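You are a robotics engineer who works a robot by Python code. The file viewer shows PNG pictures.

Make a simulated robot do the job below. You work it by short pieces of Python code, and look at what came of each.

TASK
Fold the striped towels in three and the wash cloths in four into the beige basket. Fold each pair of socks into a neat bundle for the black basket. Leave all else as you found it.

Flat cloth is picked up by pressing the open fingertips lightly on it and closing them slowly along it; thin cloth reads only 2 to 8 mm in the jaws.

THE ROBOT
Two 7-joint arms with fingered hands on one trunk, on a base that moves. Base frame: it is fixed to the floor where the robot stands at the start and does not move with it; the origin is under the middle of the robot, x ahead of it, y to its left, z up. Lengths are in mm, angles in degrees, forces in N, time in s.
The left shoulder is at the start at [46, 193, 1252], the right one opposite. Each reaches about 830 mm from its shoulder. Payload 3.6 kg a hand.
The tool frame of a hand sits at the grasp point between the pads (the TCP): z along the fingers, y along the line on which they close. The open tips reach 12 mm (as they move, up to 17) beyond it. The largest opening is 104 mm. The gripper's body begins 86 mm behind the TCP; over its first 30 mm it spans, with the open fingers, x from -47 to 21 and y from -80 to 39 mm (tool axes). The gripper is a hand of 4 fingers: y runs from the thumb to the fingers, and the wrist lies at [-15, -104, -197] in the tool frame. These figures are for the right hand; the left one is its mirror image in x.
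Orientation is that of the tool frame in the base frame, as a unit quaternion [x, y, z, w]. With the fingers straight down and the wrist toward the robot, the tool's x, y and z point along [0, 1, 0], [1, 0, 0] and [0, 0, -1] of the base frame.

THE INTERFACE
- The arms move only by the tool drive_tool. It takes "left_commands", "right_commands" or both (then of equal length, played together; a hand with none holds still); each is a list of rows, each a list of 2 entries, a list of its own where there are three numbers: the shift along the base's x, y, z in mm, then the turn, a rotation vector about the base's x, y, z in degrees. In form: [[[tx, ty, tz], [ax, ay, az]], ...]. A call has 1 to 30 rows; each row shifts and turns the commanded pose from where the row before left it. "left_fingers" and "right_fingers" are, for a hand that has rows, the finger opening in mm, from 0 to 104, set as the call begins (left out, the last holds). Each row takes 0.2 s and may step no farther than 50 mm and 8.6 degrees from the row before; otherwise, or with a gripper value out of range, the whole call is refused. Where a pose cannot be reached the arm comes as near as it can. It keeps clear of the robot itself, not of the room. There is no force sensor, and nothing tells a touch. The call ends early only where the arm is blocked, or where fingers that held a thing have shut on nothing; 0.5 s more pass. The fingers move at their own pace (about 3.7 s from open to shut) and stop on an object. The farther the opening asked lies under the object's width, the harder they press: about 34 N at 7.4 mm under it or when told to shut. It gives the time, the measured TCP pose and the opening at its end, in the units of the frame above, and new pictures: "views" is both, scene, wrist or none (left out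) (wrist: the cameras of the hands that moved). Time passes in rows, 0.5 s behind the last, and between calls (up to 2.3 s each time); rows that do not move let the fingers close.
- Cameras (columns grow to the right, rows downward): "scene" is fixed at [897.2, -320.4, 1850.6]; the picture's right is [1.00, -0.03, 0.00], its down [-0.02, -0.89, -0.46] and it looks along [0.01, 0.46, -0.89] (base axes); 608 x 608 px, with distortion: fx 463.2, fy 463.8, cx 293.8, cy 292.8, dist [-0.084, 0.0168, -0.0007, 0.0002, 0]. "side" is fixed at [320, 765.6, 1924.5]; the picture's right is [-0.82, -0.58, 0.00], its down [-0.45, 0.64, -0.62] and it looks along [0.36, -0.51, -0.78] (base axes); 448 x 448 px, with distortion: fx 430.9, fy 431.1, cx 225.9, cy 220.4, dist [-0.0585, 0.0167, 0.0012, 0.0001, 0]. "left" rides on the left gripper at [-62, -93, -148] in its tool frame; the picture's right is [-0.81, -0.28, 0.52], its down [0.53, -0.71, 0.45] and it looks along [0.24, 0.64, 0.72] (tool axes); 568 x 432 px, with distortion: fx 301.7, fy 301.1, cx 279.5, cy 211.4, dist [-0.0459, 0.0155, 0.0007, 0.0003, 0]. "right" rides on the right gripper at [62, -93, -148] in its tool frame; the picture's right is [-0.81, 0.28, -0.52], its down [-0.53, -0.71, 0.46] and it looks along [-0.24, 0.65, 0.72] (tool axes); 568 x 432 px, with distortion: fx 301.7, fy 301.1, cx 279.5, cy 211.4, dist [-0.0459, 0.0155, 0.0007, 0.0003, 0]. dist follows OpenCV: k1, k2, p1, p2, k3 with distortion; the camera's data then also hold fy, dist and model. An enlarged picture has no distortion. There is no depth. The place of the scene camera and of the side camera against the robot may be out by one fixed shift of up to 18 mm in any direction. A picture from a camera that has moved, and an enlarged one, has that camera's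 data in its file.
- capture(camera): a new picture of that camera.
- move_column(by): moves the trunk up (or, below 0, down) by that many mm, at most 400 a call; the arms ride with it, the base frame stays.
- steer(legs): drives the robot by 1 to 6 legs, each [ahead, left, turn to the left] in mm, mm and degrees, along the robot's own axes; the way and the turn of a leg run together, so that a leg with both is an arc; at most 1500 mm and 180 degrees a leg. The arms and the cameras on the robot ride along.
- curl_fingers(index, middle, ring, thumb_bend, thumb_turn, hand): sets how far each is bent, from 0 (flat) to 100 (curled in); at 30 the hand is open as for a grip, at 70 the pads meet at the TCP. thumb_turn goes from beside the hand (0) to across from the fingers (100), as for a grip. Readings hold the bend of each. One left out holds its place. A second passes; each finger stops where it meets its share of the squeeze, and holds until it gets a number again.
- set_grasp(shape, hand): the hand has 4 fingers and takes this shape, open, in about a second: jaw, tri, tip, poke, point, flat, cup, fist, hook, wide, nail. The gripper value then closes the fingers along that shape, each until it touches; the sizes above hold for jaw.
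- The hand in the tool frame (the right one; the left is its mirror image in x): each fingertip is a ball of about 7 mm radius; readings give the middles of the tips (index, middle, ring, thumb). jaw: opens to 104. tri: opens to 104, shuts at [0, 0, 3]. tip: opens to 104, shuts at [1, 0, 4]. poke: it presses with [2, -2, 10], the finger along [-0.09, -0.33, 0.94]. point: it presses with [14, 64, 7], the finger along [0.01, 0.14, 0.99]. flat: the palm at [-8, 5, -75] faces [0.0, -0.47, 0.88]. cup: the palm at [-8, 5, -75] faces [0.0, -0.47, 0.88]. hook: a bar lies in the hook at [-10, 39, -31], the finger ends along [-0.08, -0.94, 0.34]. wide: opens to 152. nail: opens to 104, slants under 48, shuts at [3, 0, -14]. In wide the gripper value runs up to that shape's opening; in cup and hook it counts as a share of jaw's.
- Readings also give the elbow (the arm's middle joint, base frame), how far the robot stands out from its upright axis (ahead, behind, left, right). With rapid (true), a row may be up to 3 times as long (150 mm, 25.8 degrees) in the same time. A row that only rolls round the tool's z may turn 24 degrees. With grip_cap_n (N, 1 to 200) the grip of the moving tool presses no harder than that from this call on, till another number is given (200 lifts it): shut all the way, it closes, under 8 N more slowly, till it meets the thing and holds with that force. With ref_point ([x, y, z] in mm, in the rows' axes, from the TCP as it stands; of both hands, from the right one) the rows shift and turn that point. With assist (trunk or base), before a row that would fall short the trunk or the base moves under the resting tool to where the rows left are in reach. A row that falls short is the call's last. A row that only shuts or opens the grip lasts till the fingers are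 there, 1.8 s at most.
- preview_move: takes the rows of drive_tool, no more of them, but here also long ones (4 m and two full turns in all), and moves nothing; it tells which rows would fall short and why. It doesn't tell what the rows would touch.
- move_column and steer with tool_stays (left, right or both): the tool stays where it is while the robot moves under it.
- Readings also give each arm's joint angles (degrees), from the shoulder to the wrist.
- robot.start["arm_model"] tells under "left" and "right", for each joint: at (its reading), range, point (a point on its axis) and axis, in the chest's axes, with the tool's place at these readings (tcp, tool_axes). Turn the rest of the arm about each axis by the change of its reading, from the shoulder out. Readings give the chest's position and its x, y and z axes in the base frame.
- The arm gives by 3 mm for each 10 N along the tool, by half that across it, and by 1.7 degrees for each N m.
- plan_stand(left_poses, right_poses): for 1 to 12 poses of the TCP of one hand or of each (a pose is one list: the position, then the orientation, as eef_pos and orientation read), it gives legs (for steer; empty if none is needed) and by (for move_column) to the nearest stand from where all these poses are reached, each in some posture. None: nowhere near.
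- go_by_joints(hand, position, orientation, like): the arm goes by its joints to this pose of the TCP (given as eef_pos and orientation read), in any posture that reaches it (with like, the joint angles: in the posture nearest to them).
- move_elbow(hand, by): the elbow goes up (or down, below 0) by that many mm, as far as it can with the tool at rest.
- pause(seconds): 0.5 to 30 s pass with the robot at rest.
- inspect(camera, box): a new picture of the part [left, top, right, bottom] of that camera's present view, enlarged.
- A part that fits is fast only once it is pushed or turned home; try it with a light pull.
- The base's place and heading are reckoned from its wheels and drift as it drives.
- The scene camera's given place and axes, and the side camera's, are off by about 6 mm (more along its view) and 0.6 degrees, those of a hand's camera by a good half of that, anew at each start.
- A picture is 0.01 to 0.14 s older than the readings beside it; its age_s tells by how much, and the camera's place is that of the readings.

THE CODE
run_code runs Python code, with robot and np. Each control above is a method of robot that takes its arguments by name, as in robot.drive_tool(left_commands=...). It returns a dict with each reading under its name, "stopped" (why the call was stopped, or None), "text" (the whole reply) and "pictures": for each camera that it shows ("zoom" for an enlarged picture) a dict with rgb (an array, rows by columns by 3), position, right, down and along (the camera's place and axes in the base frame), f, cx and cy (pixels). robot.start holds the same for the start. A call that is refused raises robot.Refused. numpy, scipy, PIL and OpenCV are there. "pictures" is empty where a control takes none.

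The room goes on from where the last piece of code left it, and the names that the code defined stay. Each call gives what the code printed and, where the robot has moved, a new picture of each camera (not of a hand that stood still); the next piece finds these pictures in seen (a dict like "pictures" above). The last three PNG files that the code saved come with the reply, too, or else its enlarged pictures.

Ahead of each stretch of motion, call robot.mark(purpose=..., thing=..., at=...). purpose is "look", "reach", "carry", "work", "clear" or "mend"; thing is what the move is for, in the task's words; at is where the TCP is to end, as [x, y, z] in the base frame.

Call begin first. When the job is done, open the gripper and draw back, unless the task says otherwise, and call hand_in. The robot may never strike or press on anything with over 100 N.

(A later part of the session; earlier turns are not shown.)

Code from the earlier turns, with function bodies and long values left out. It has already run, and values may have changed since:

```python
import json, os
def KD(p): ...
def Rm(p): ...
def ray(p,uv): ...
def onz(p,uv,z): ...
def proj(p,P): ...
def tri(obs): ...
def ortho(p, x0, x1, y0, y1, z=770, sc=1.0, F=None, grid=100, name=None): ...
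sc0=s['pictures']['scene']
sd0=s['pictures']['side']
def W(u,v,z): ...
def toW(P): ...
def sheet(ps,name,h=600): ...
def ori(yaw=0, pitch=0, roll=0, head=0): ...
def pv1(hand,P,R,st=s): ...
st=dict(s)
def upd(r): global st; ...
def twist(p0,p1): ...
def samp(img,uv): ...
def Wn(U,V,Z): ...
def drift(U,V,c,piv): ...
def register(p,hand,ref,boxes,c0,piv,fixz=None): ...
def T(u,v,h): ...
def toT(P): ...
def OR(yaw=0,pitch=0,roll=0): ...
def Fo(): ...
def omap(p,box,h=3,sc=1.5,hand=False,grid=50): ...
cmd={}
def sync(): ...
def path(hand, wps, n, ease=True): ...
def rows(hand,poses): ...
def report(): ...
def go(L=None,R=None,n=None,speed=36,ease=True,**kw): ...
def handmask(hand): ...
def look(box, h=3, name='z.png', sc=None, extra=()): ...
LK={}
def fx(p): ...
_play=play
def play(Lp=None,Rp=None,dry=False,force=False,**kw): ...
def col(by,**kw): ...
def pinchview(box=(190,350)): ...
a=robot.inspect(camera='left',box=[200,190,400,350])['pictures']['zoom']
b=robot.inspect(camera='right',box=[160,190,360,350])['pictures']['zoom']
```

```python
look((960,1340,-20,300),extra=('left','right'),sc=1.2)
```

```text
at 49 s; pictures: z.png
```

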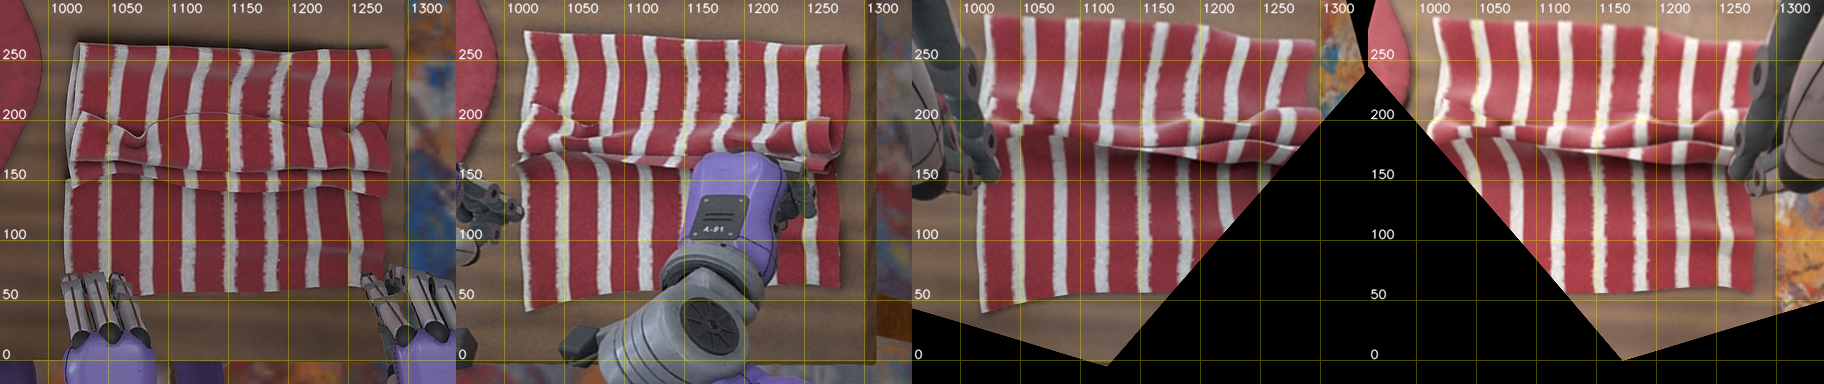

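```python
r=go([(1040,85,50,0,0,0),(1040,81,28,0,0,0),(1040,81,10.5,0,0,0)],[(1251,98,50,0,0,0),(1251,96,28,0,0,0),(1251,96,10.5,0,0,0)],n=8,lf=42,rf=42)
r=go([(1040,92,10,0,0,0)],[(1251,107,10,0,0,0)],n=6,ease=False,lf=0,rf=0)
pinchview()
```

```text
left T [1040.2   81.8   12. ] err [0.2 0.8 1.5] rot [-0.2  0.1  0.1] w 43.8 tips h [1.1, 1.2, 5.0, 2.3]
right T [1251.3   96.6   12. ] err [0.3 0.6 1.5] rot [-0.1  0.5 -0.2] w 42.3 tips h [0.2, 2.1, 4.9, 1.7]
left T [1040.3   92.2   11.8] err [0.3 0.2 1.8] rot [-0.2  0.1  0.1] w 12.8 tips h [1.7, 1.6, 4.1, 1.4]
right T [1251.7  108.    12.2] err [0.7 1.  2.2] rot [-0.1  0.5 -0.2] w 5.2 tips h [1.3, 0.9, 5.3, 2.0]
at 53 s; pictures: scene, right, left, side, z1.png
```

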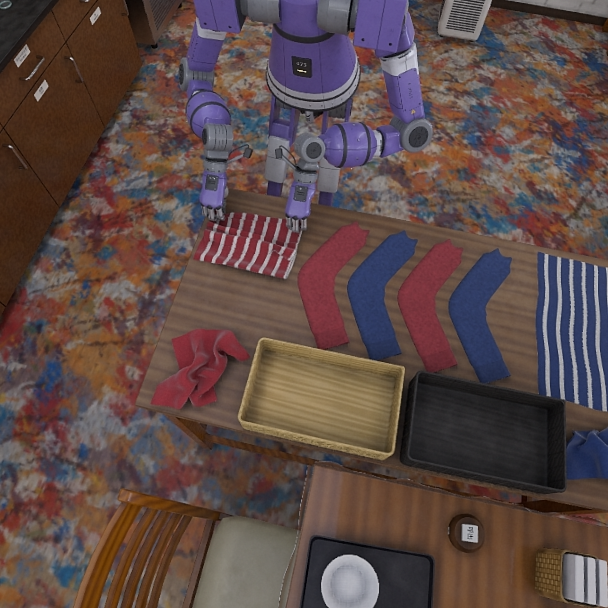

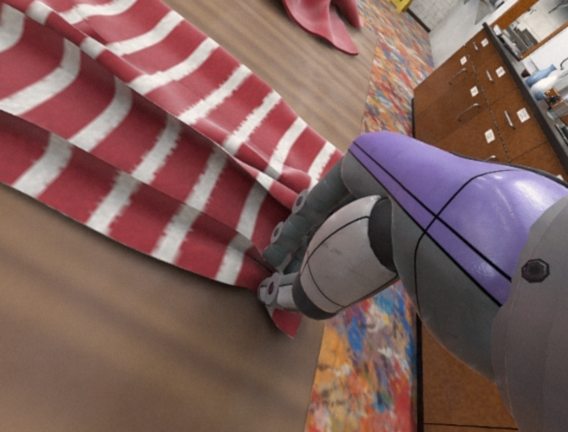

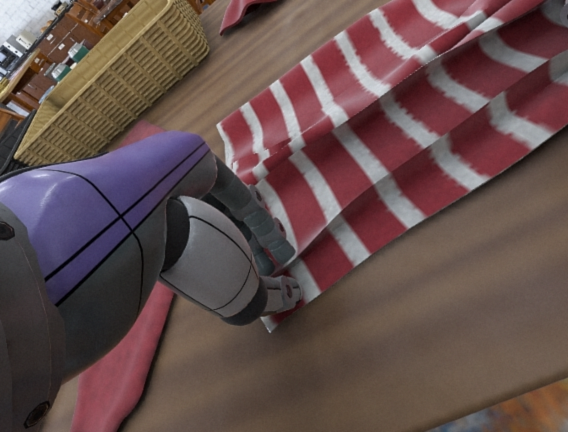

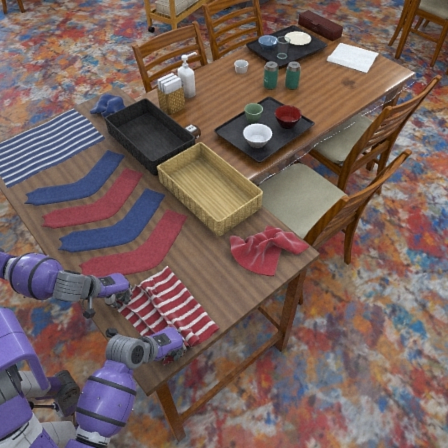

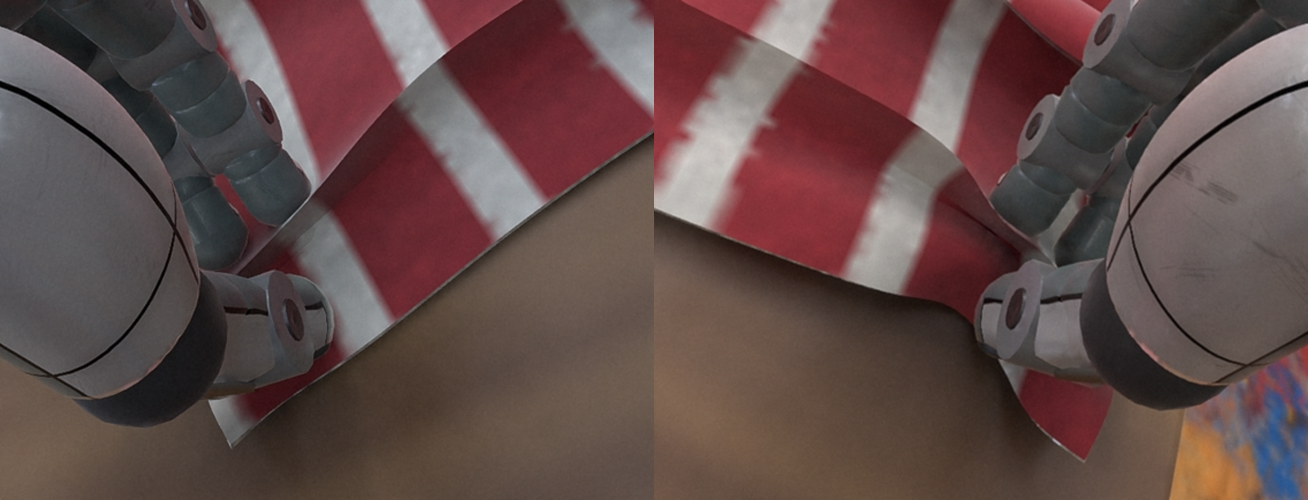

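```python
def hold(h,n): return [cmd[h]]*n
Lp=hold('left',2)+path('left',[(1040,100,35,0,0,0),(1039,135,80,0,3,0)],5)
Rp=hold('right',2)+path('right',[(1251,112,35,0,0,0),(1252,138,80,0,3,0)],5)
r=play(Lp,Rp)
pinchview()
```

```text
left T [1039.5  136.    81.7] err [0.5 1.  1.7] rot [0.1 0.2 0.2] w 0.0 tips h [70.4, 70.8, 73.9, 70.4]
right T [1252.3  138.6   81.3] err [0.3 0.6 1.3] rot [-0.2  0.2 -0.2] w 0.0 tips h [70.7, 70.3, 74.9, 71.1]
at 56 s; pictures: scene, right, left, side, z1.png
```

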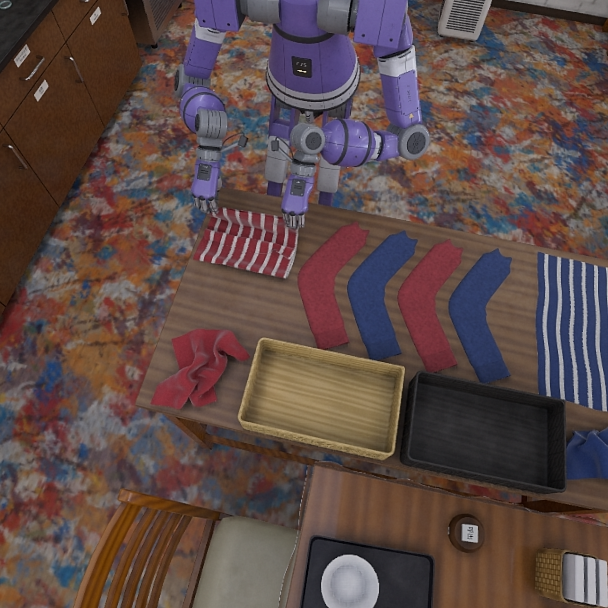

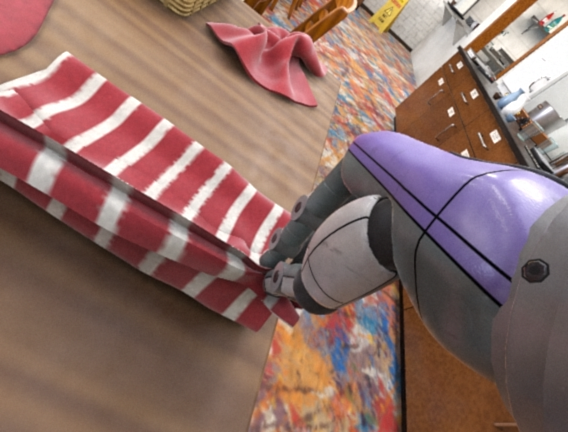

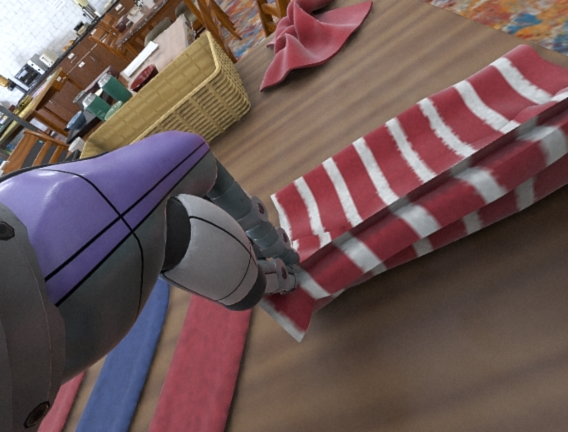

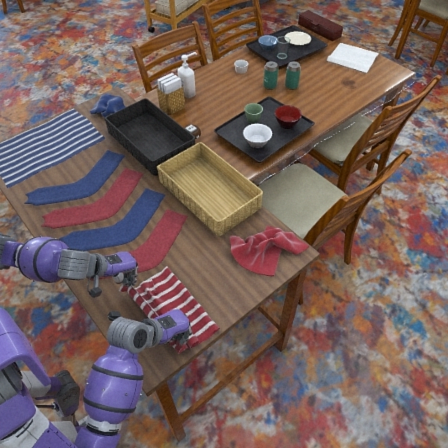

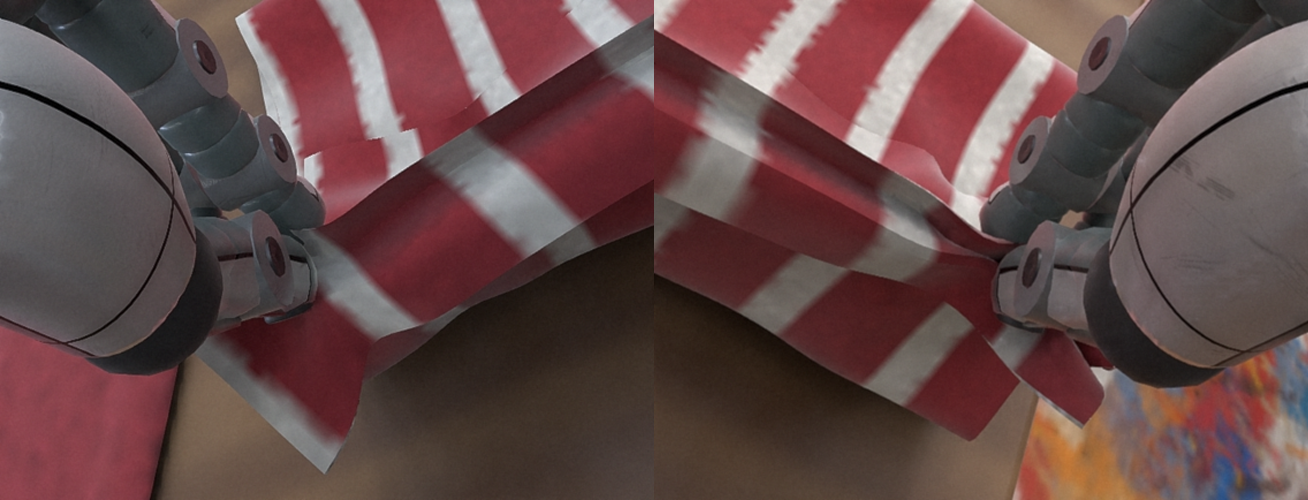

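```python
robot.mark(purpose='mend',thing='red striped towel, hang and lay flat',at=T(1252,78,12).tolist())
wp=[(215,210,8),(320,330,18),(428,385,25)]
r=go([(1041,v,h,0,p,0) for v,h,p in wp],[(1253,v,h,0,p,0) for v,h,p in wp],speed=34)
def zoomat(P,half=150,name='z.png',h=600):
    ims=[]
    for cam,p0 in (('scene',sc0),('side',sd0)):
        c=proj(fx(p0),T(*P))[0];d=np.linalg.norm(T(*P)-p0['position']);k=half*p0['f']/d;H=p0['rgb'].shape[0]
        b=[int(max(0,c[0]-k)),int(max(0,c[1]-k)),int(min(H,c[0]+k)),int(min(H,c[1]+k))]
        if b[2]-b[0]<15 or b[3]-b[1]<15: continue
        LK[cam]=robot.inspect(camera=cam,box=b)['pictures']['zoom'];ims.append(LK[cam])
    sheet(ims,name,h)
zoomat((1150,430,180),260)
```

```text
left T [1041.9  428.6  386.7] err [0.9 0.6 1.7] rot [0.1 0.  0. ] w 0.0 tips h [377.6, 377.0, 379.3, 373.7]
right T [1253.5  428.3  386.5] err [0.5 0.3 1.5] rot [ 0.  -0.1 -0. ] w 0.0 tips h [377.6, 376.4, 379.6, 373.6]
at 60 s; pictures: scene, right, left, side, z.png
```

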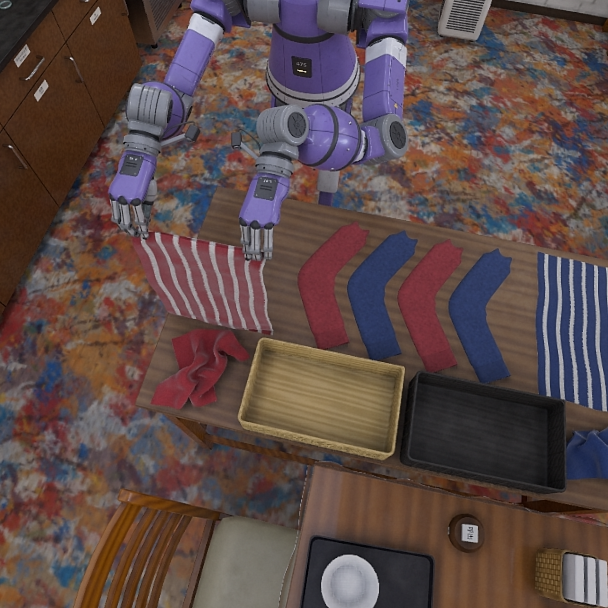

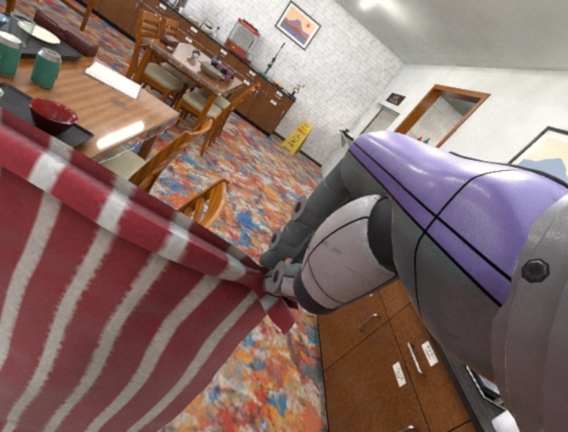

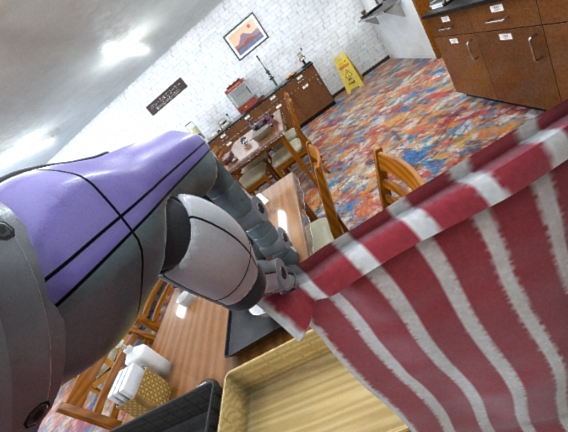

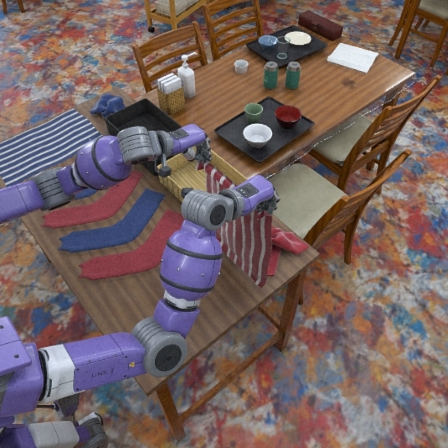

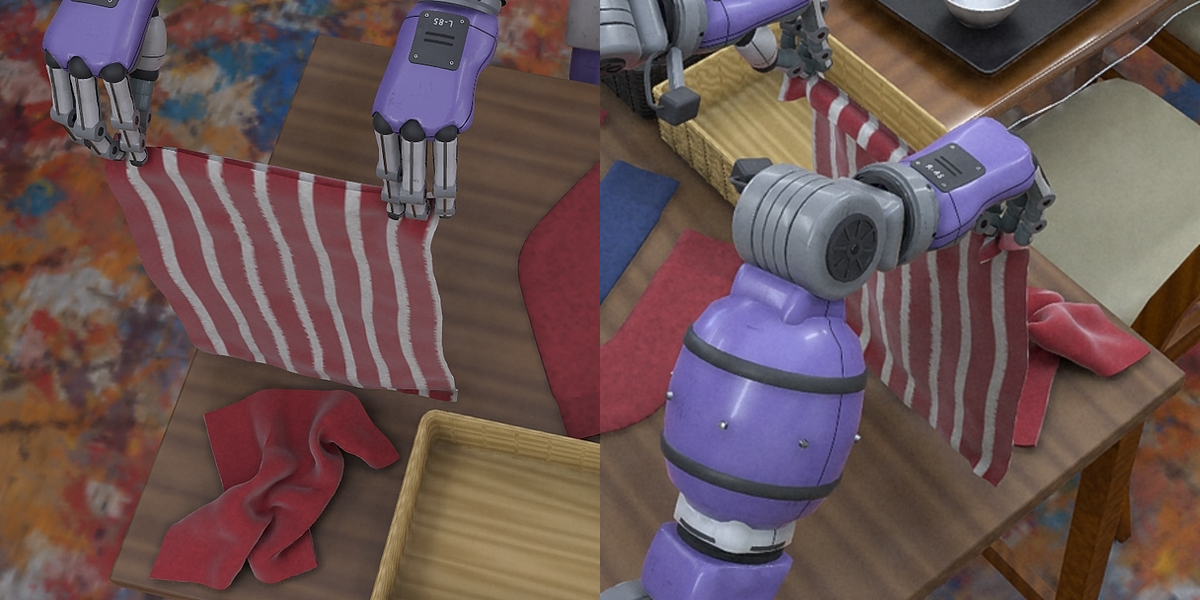

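```python
def tri2(ps,pd,h=600):
    a=np.array(ps)*LK['scene']['rgb'].shape[0]/h;w=LK['scene']['rgb'].shape[1]*h/LK['scene']['rgb'].shape[0]
    b=(np.array(pd)-[w,0])*LK['side']['rgb'].shape[0]/h
    X,e=tri([(fx(LK['scene']),a),(fx(LK['side']),b)]);return toT(X).round(1),e
print(tri2((196,348),(997,486)))
a=robot.inspect(camera='scene',box=[150,285,290,355])['pictures']['zoom']
```

```text
(array([1284.7,  435.4,   31.6]), [3.7, 3.7])
at 61 s; pictures: 139_zoom.png
```

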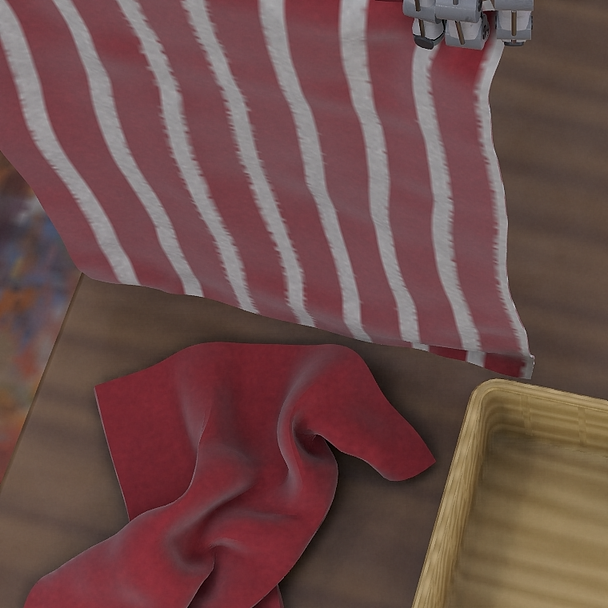

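```python
a=robot.inspect(camera='scene',box=[235,305,285,345])['pictures']['zoom']
b=robot.inspect(camera='side',box=[205,220,285,300])['pictures']['zoom']
sheet([a,b],'z.png')
```

```text
at 61 s; pictures: z.png
```

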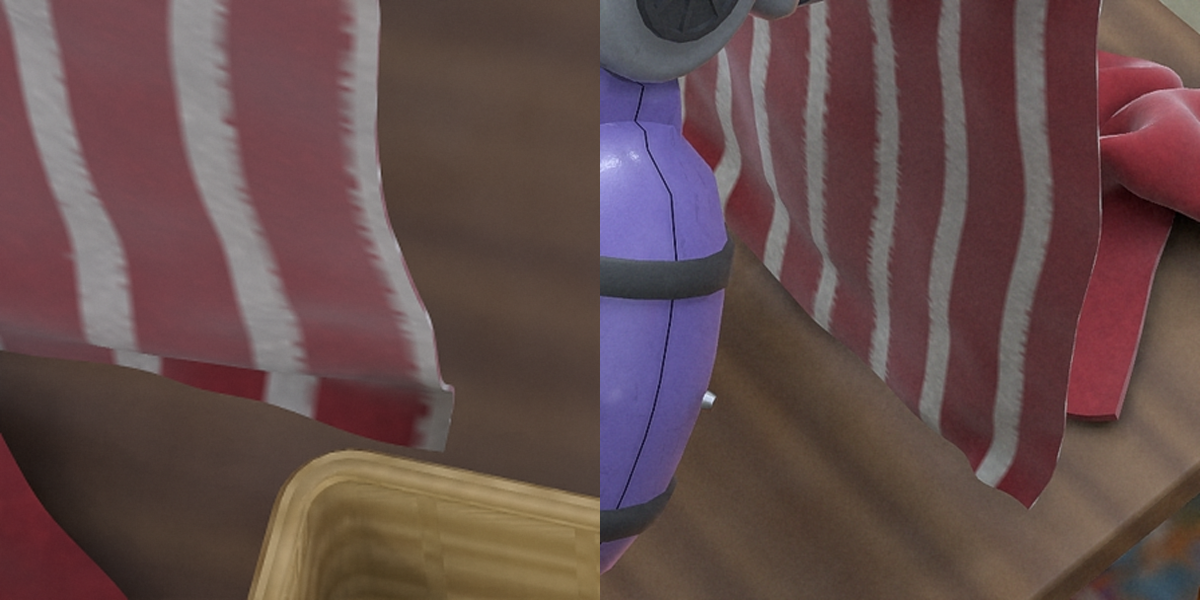

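```python
wp=[(412,345,24),(330,262,18),(230,162,9),(130,62,2),(88,22,0),(80,12,0)]
r=go([(1039+(v-80)/200,v,h,0,p,0) for v,h,p in wp],[(1251+(v-80)/200,v,h,0,p,0) for v,h,p in wp],n=24)
look((960,1340,-20,500));pinchview()
```

```text
left T [1039.4   79.8   13.9] err [ 0.4 -0.2  1.9] rot [ 0.   0.2 -0. ] w 0.0 tips h [2.3, 2.5, 6.1, 5.2]
right T [1251.3   80.    13.8] err [0.3 0.  1.8] rot [-0.1  0.  -0. ] w 0.0 tips h [3.1, 2.7, 7.4, 5.2]
at 66 s; pictures: scene, right, left, side, z.png, z1.png
```

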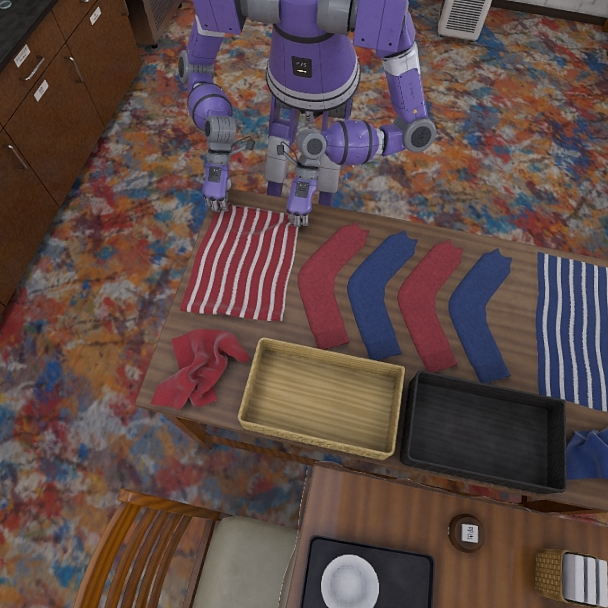

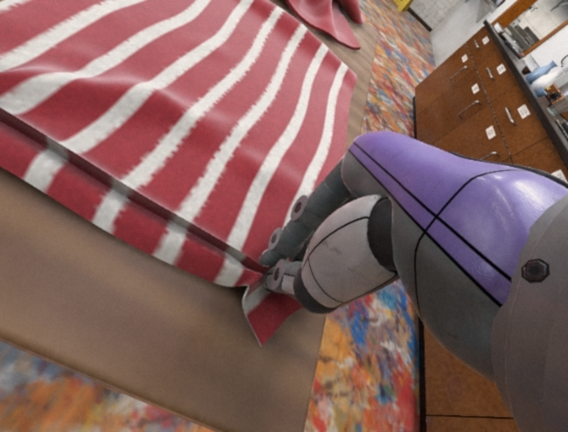

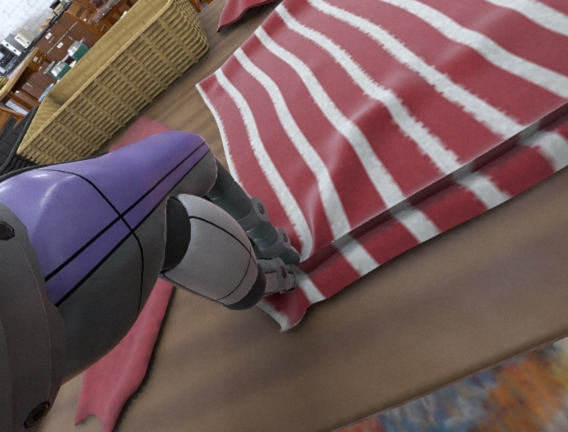

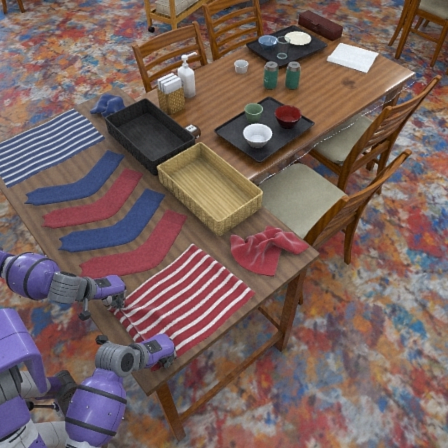

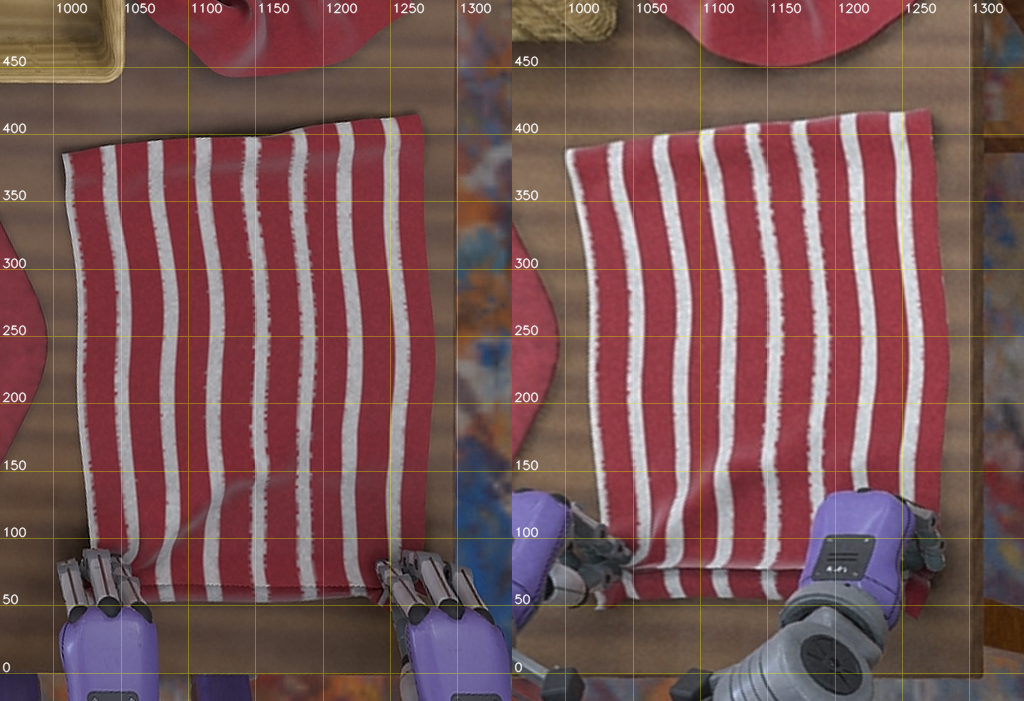

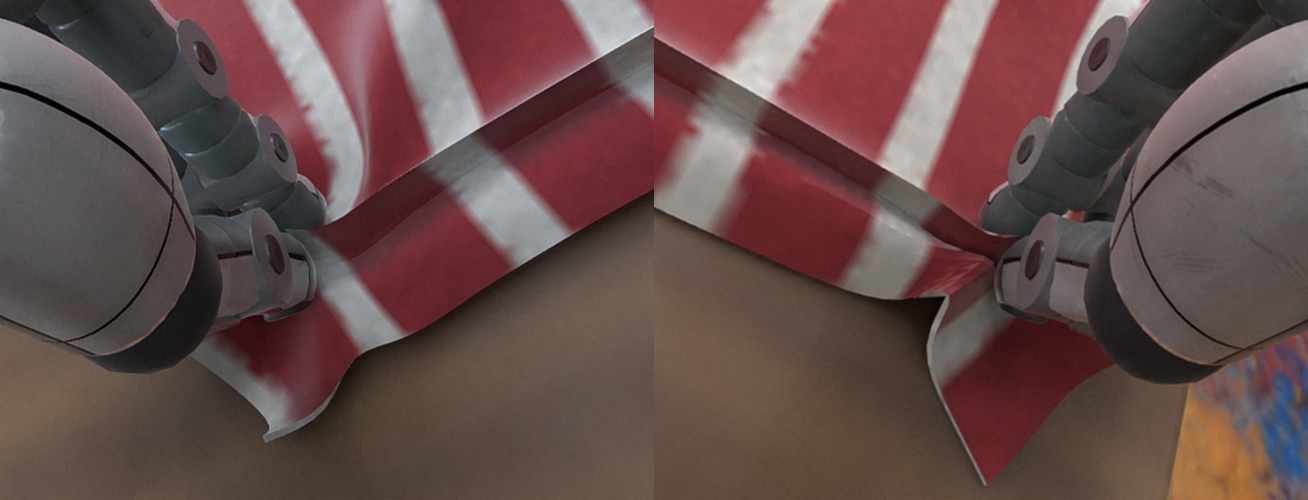

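```python
a=robot.inspect(camera='scene',box=[225,285,295,335])['pictures']['zoom']
b=robot.inspect(camera='side',box=[175,235,245,305])['pictures']['zoom']
c=robot.inspect(camera='left',box=[180,0,320,140])['pictures']['zoom']
sheet([a,b,c],'z.png',h=520)
```

```text
at 66 s; pictures: z.png
```

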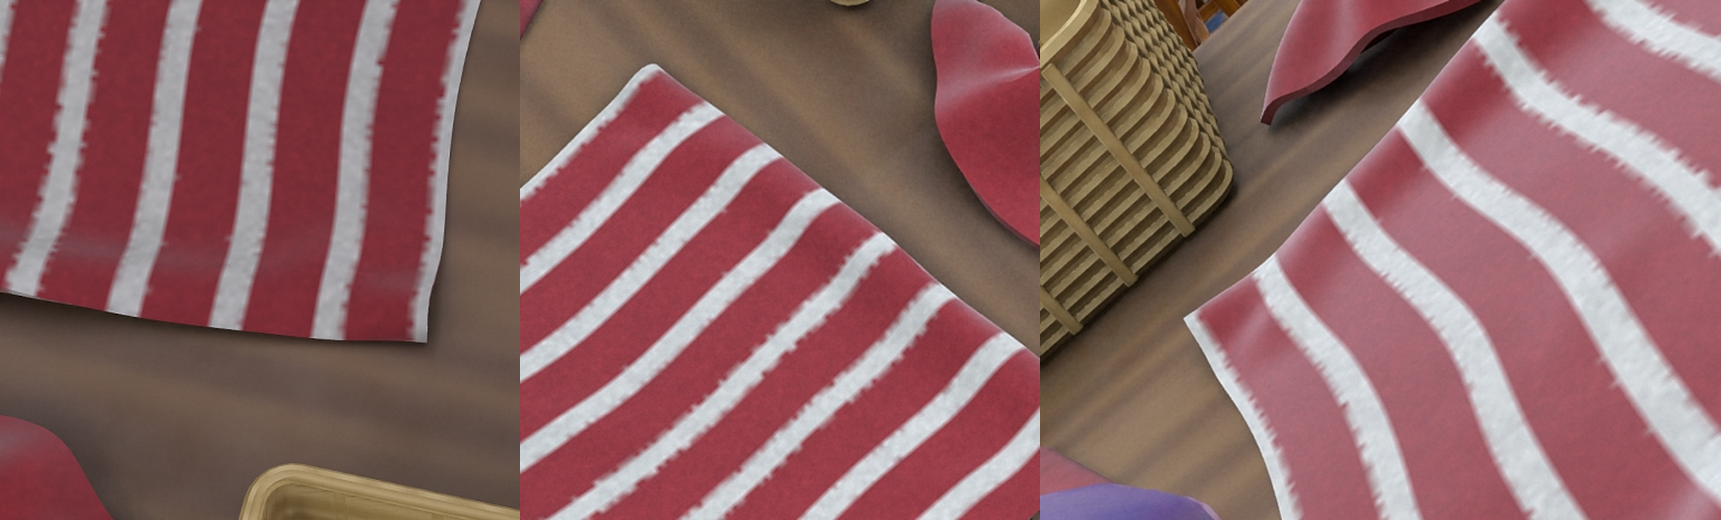

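```python
robot.mark(purpose='clear',thing='red striped towel',at=T(1240,200,70).tolist())
def seq(pts,u): return [(T(u,v,h),OR(0,p)) for v,h,p in pts]
pts=[(79,11.5,1),(76,11.7,2),(72,12,3),(68,12.4,4),(64,12.8,4),(61,13.2,4),(61,24,4),(68,42,3),(90,58,2),(125,66,1),(160,70,0),(185,70,0)]
Lp=seq(pts[:9],1039)+[(T(1039+4*k,v,h),OR(0,p)) for k,(v,h,p) in enumerate(pts[9:],1)]
Rp=seq(pts[:9],1251)+[(T(1251-4*k,v,h),OR(0,p)) for k,(v,h,p) in enumerate(pts[9:],1)]
r=play(Lp,Rp,lf=58,rf=58)
look((960,1340,-20,480),extra=('left','right'),sc=1.15)
```

```text
left T [1049.7  185.7   71.7] err [-1.3  0.7  1.7] rot [ 0.1 -0.   0.1] w 58.0 tips h [59.7, 61.2, 64.8, 62.0]
right T [1239.2  185.5   71.9] err [0.2 0.5 1.9] rot [-0.2  0.3 -0.2] w 58.6 tips h [61.2, 60.6, 64.7, 61.5]
at 70 s; pictures: scene, right, left, side, z.png
```

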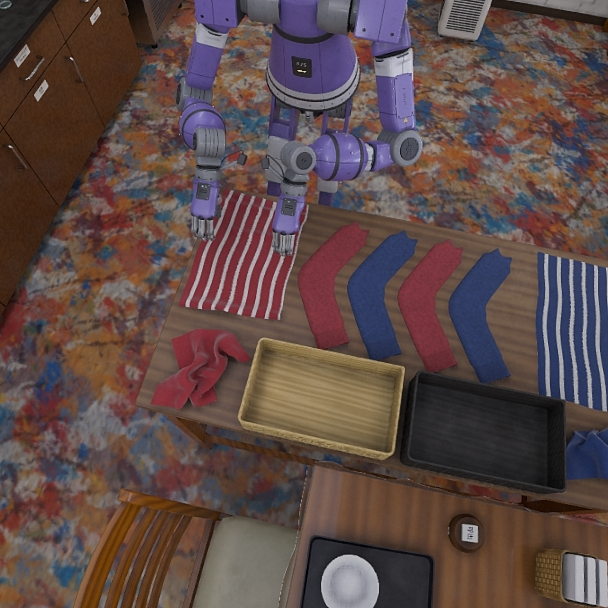

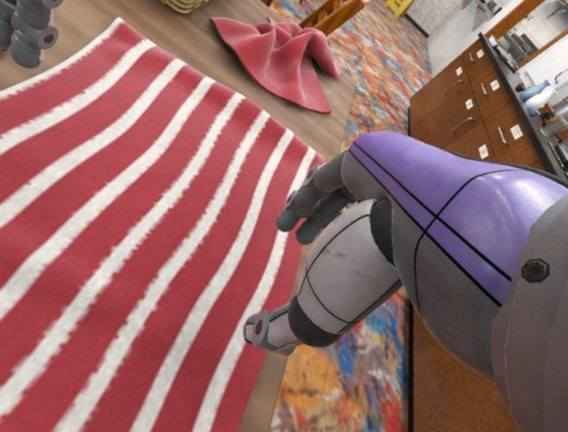

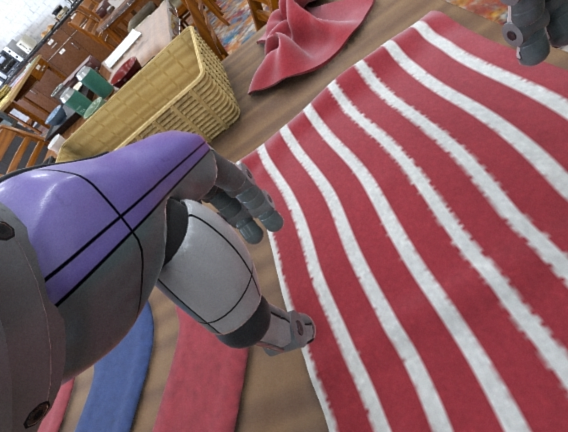

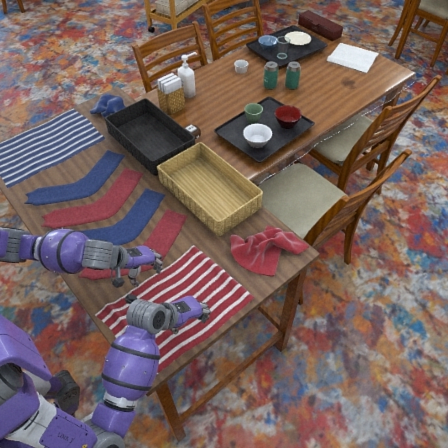

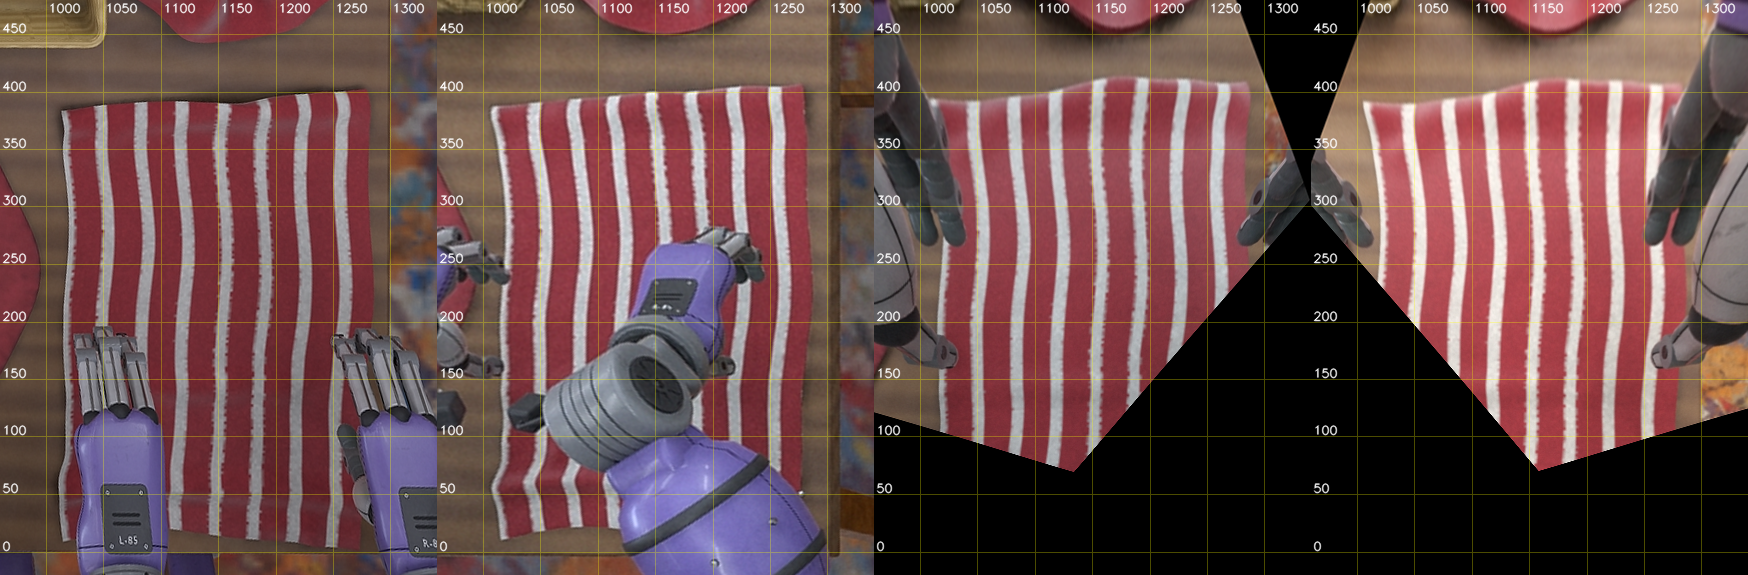

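```python
robot.mark(purpose='reach',thing='red striped towel, line of the first fold',at=T(1242,291,12).tolist())
r=go([(1056,265,58,0,0,0),(1058,288,28,0,0,0),(1058,288,10.3,0,0,0)],[(1241,267,58,0,0,0),(1242,291,28,0,0,0),(1242,291,10.3,0,0,0)],n=9,lf=46,rf=46)
robot.mark(purpose='work',thing='red striped towel, fold in three',at=T(1242,330,200).tolist())
r=play(path('left',[(1058,288,9.8,0,0,0)],1)*9,path('right',[(1242,291,9.8,0,0,0)],1)*9,lf=0,rf=0)
pinchview()
```

```text
left T [1056.5  288.6   12. ] err [-1.5  0.6  1.7] rot [-0.  -0.1 -0. ] w 46.7 tips h [0.9, 1.2, 5.3, 1.7]
right T [1242.   291.3   11.8] err [0.  0.3 1.5] rot [-0.2  0.3 -0. ] w 45.8 tips h [0.8, 1.2, 4.8, 2.3]
left T [1057.1  287.8   12.7] err [-0.9 -0.2  2.9] rot [ 0.  0. -0.] w 0.0 tips h [0.9, 3.3, 5.9, 2.4]
right T [1242.1  292.1   14.2] err [0.1 1.1 4.4] rot [-0.4  0.3 -0.2] w 0.0 tips h [2.9, 4.2, 7.4, 4.4]
at 76 s; pictures: scene, right, left, side, z1.png
```

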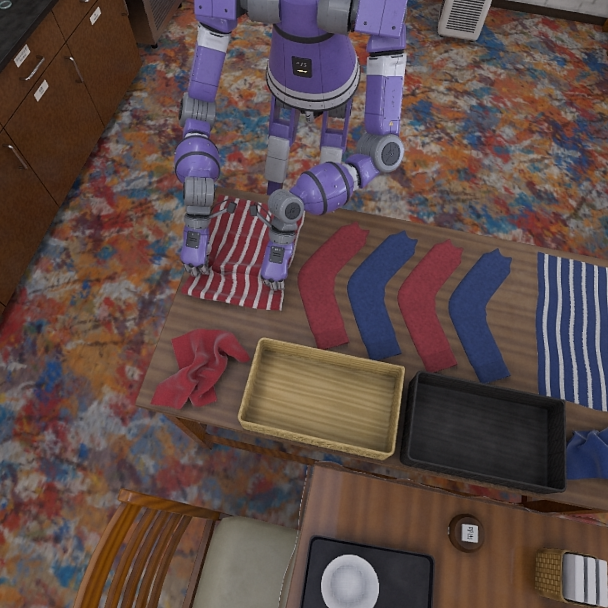

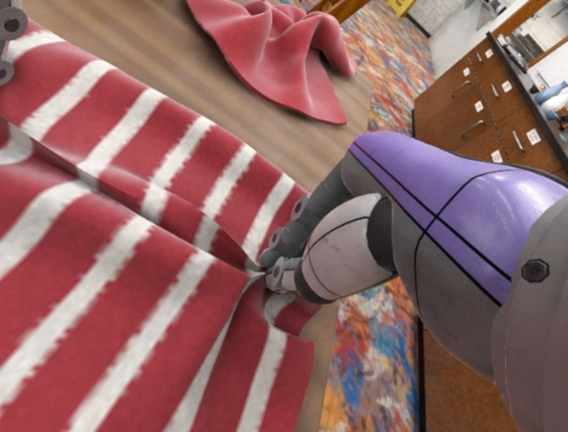

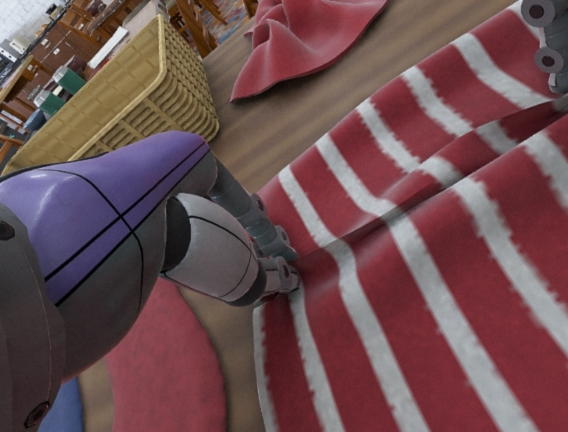

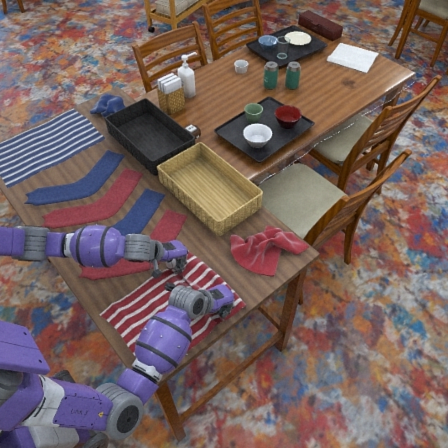

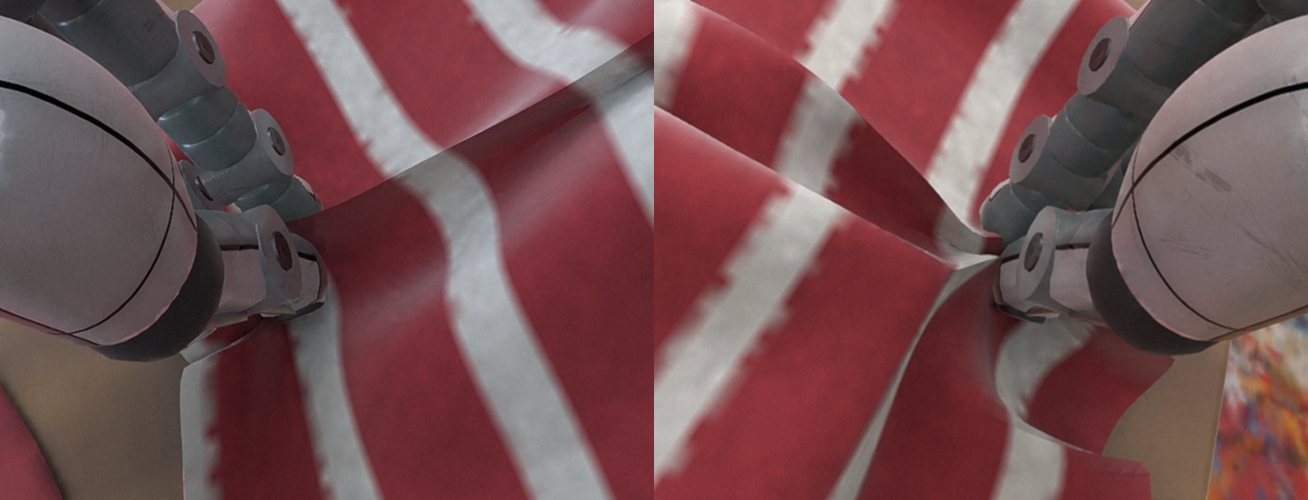

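```python
wp=[(292,50,0),(305,150,3),(340,280,8),(385,365,12)]
r=go([(1058,v,h,0,p,0) for v,h,p in wp],[(1243,v+max(0,3-h/50),h,0,p,0) for v,h,p in wp],speed=32)
zoomat((1150,385,220),230)
```

```text
left T [1057.4  385.1  366.4] err [-0.6  0.1  1.4] rot [-0.1  0.4 -0.1] w 0.0 tips h [355.8, 356.6, 359.4, 354.6]
right T [1243.   385.5  366.3] err [0.  0.5 1.3] rot [ 0.   0.1 -0.3] w 0.0 tips h [355.8, 356.8, 359.3, 355.4]
at 80 s; pictures: scene, right, left, side, z.png
```

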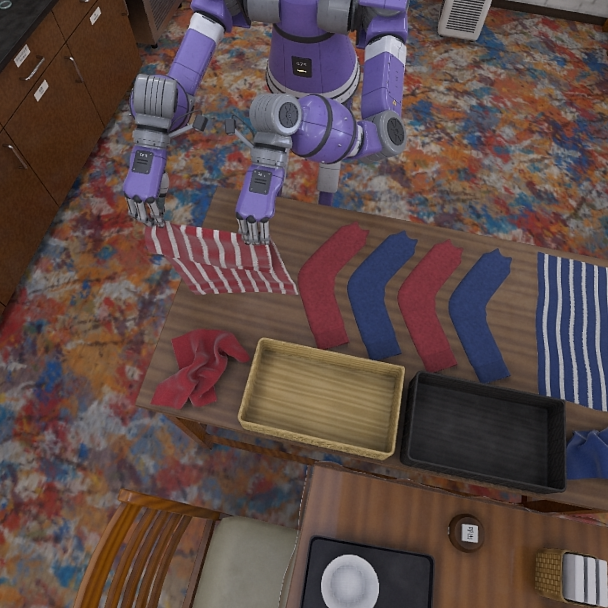

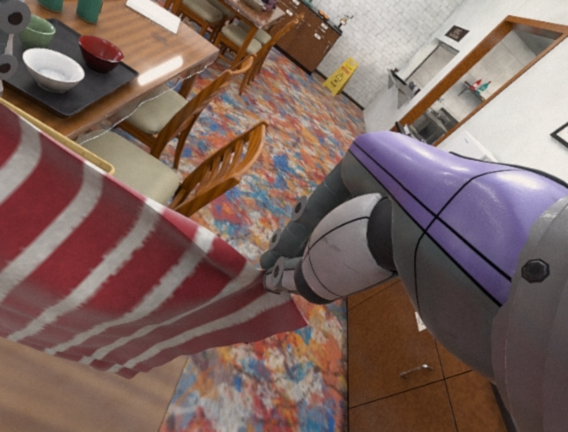

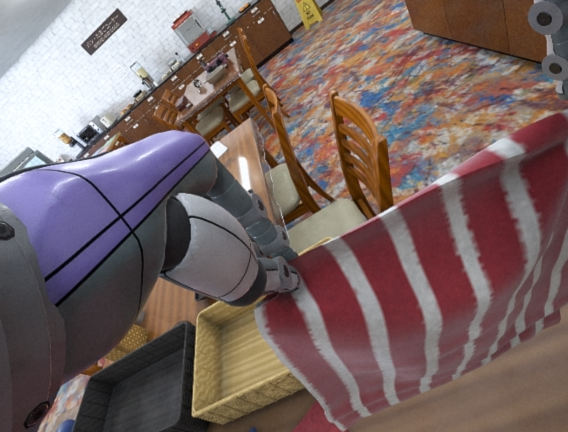

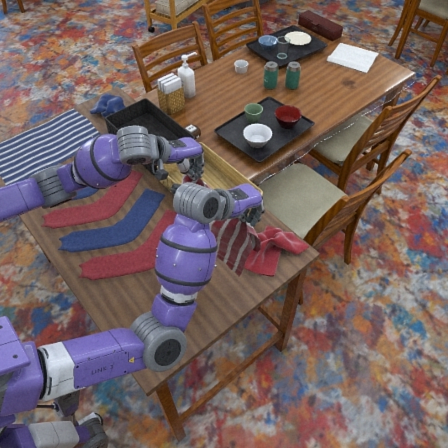

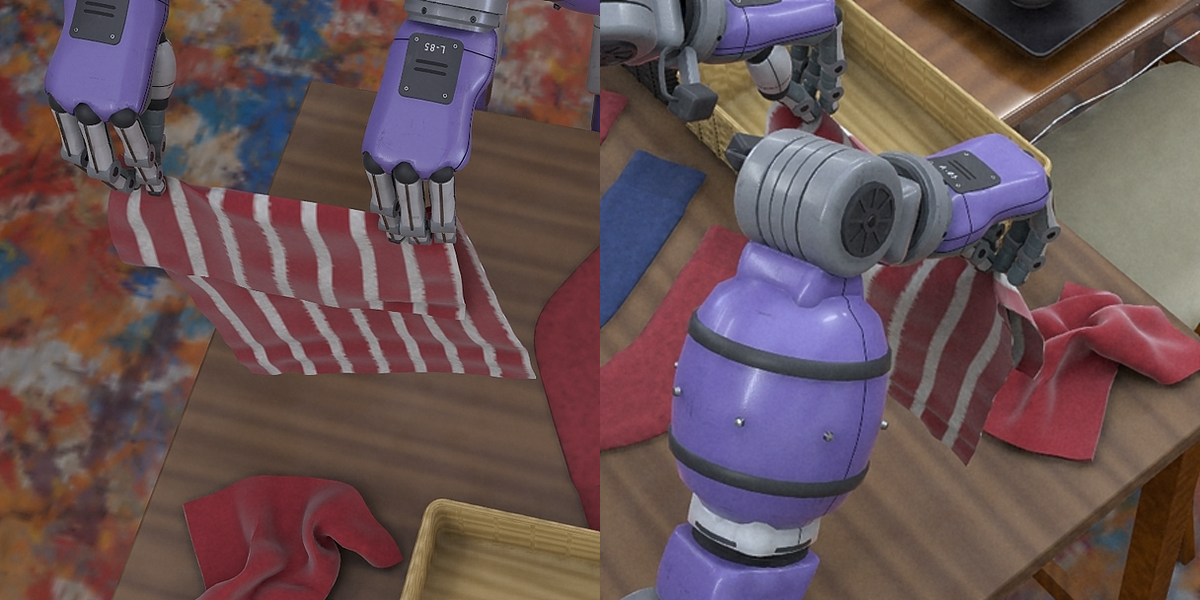

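```python
print('right bottom',tri2((250,373),(965,464)))
print('A right bottom',tri2((122,264),(1033,379)))
sz=LK['scene'];k=608/600
def rayv(p,uv,v):
    o,d=ray(p,uv);a=toT(o);b=toT(o+d*100)-a;return (a+b*(v-a[1])/b[1]).round(1)
for v in (350,375,400):print(v,'left bottom',rayv(fx(sz),(535*k,378*k),v),'A left',rayv(fx(sz),(466*k,320*k),v))
cl=robot.capture(camera='left')['pictures']['left'];cr=robot.capture(camera='right')['pictures']['right']
X,e=tri([(cr,(130,378)),(fx(sz),(250*k,373*k))]);print(toT(X),e)
X,e=tri([(cl,(338,430)),(fx(sz),(535*k,378*k))]);print(toT(X),e)
a=robot.inspect(camera='left',box=[230,200,568,432])['pictures']['zoom']
b=robot.inspect(camera='right',box=[0,190,338,422])['pictures']['zoom']
sheet([a,b],'z1.png',h=550)
```

```text
right bottom (array([1224.9,  386.8,   73.2]), [0.3, 0.3])
A right bottom (array([1285. ,  397.5,  252.7]), [3.1, 3.1])
350 left bottom [973.2 350.   99.1] A left [1031.4  350.   178.2]
375 left bottom [968.2 375.  148.7] A left [1023.5  375.   223.8]
400 left bottom [963.3 400.  198.3] A left [1015.6  400.   269.3]
[1225.38  388.45   76.39] [1.8, 1.8]
[968.83 362.8  127.07] [2.0, 2.0]
at 82 s; pictures: z1.png
```

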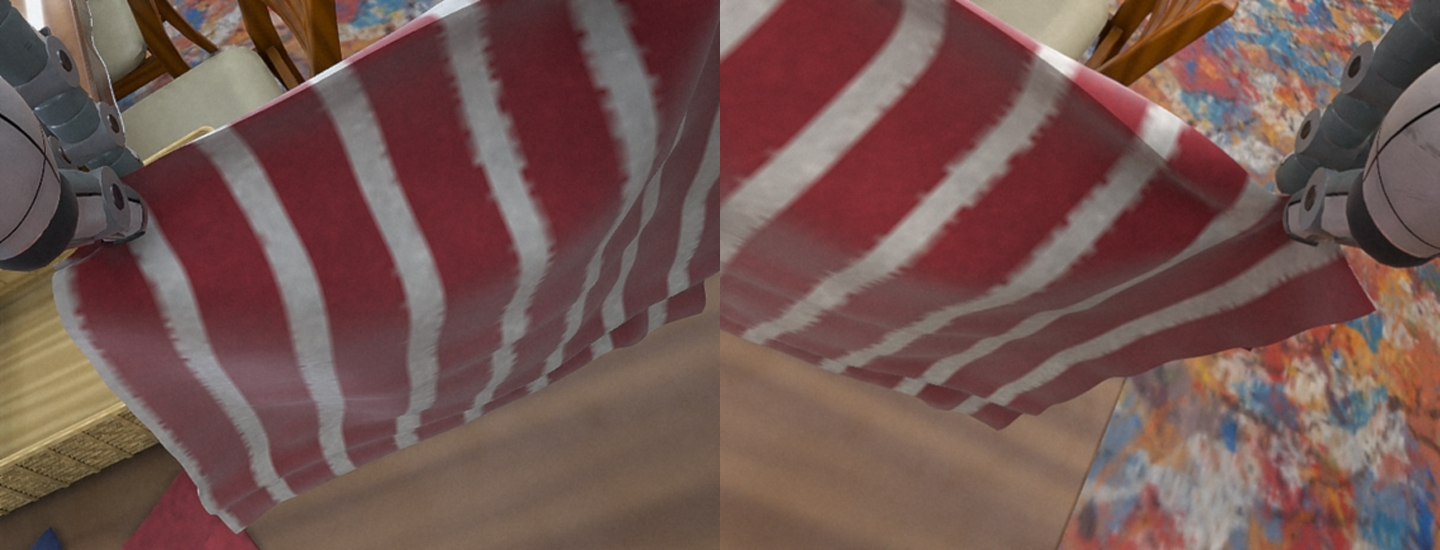

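```python
fs=sorted(os.listdir('.'));print([f for f in fs if 'scene' in f or 'side' in f][-16:])
```

```text
[]
at 82 s; pictures: none, as the robot has not moved
```

```python
HIST=[]
v0=138
Lw=[(1057,260,315,0,4,0),(1056,v0+2,262,0,-4,0),(1056,v0+22,228,0,-4,0),(1056,v0+120,132,0,-3,0),(1056,v0+200,55,-4,-3,0),(1056,v0+240,16,-6,-3,0)]
Rw=[(1240,260,342,0,4,0),(1238,v0+2,296,0,-4,0),(1238,v0+22,262,0,-4,0),(1238,v0+126,160,0,-3,0),(1238,v0+222,66,4,-3,0),(1238,v0+272,16,6,-3,0)]
Lw=[w[:3]+(0 if i<4 else 5*(i-3),)+w[4:] for i,w in enumerate(Lw)];Rw=[w[:3]+(0 if i<4 else 5*(i-3),)+w[4:] for i,w in enumerate(Rw)]
Lp=path('left',Lw[:2],10);Rp=path('right',Rw[:2],10)
sv=dict(cmd);cmd['left']=Lp[-1];cmd['right']=Rp[-1];Lp2=path('left',Lw[2:],18);Rp2=path('right',Rw[2:],18);cmd.update(sv)
play(Lp+Lp2,Rp+Rp2,dry=True)
```

```text
every row is in reach
at 82 s; pictures: scene, side
```

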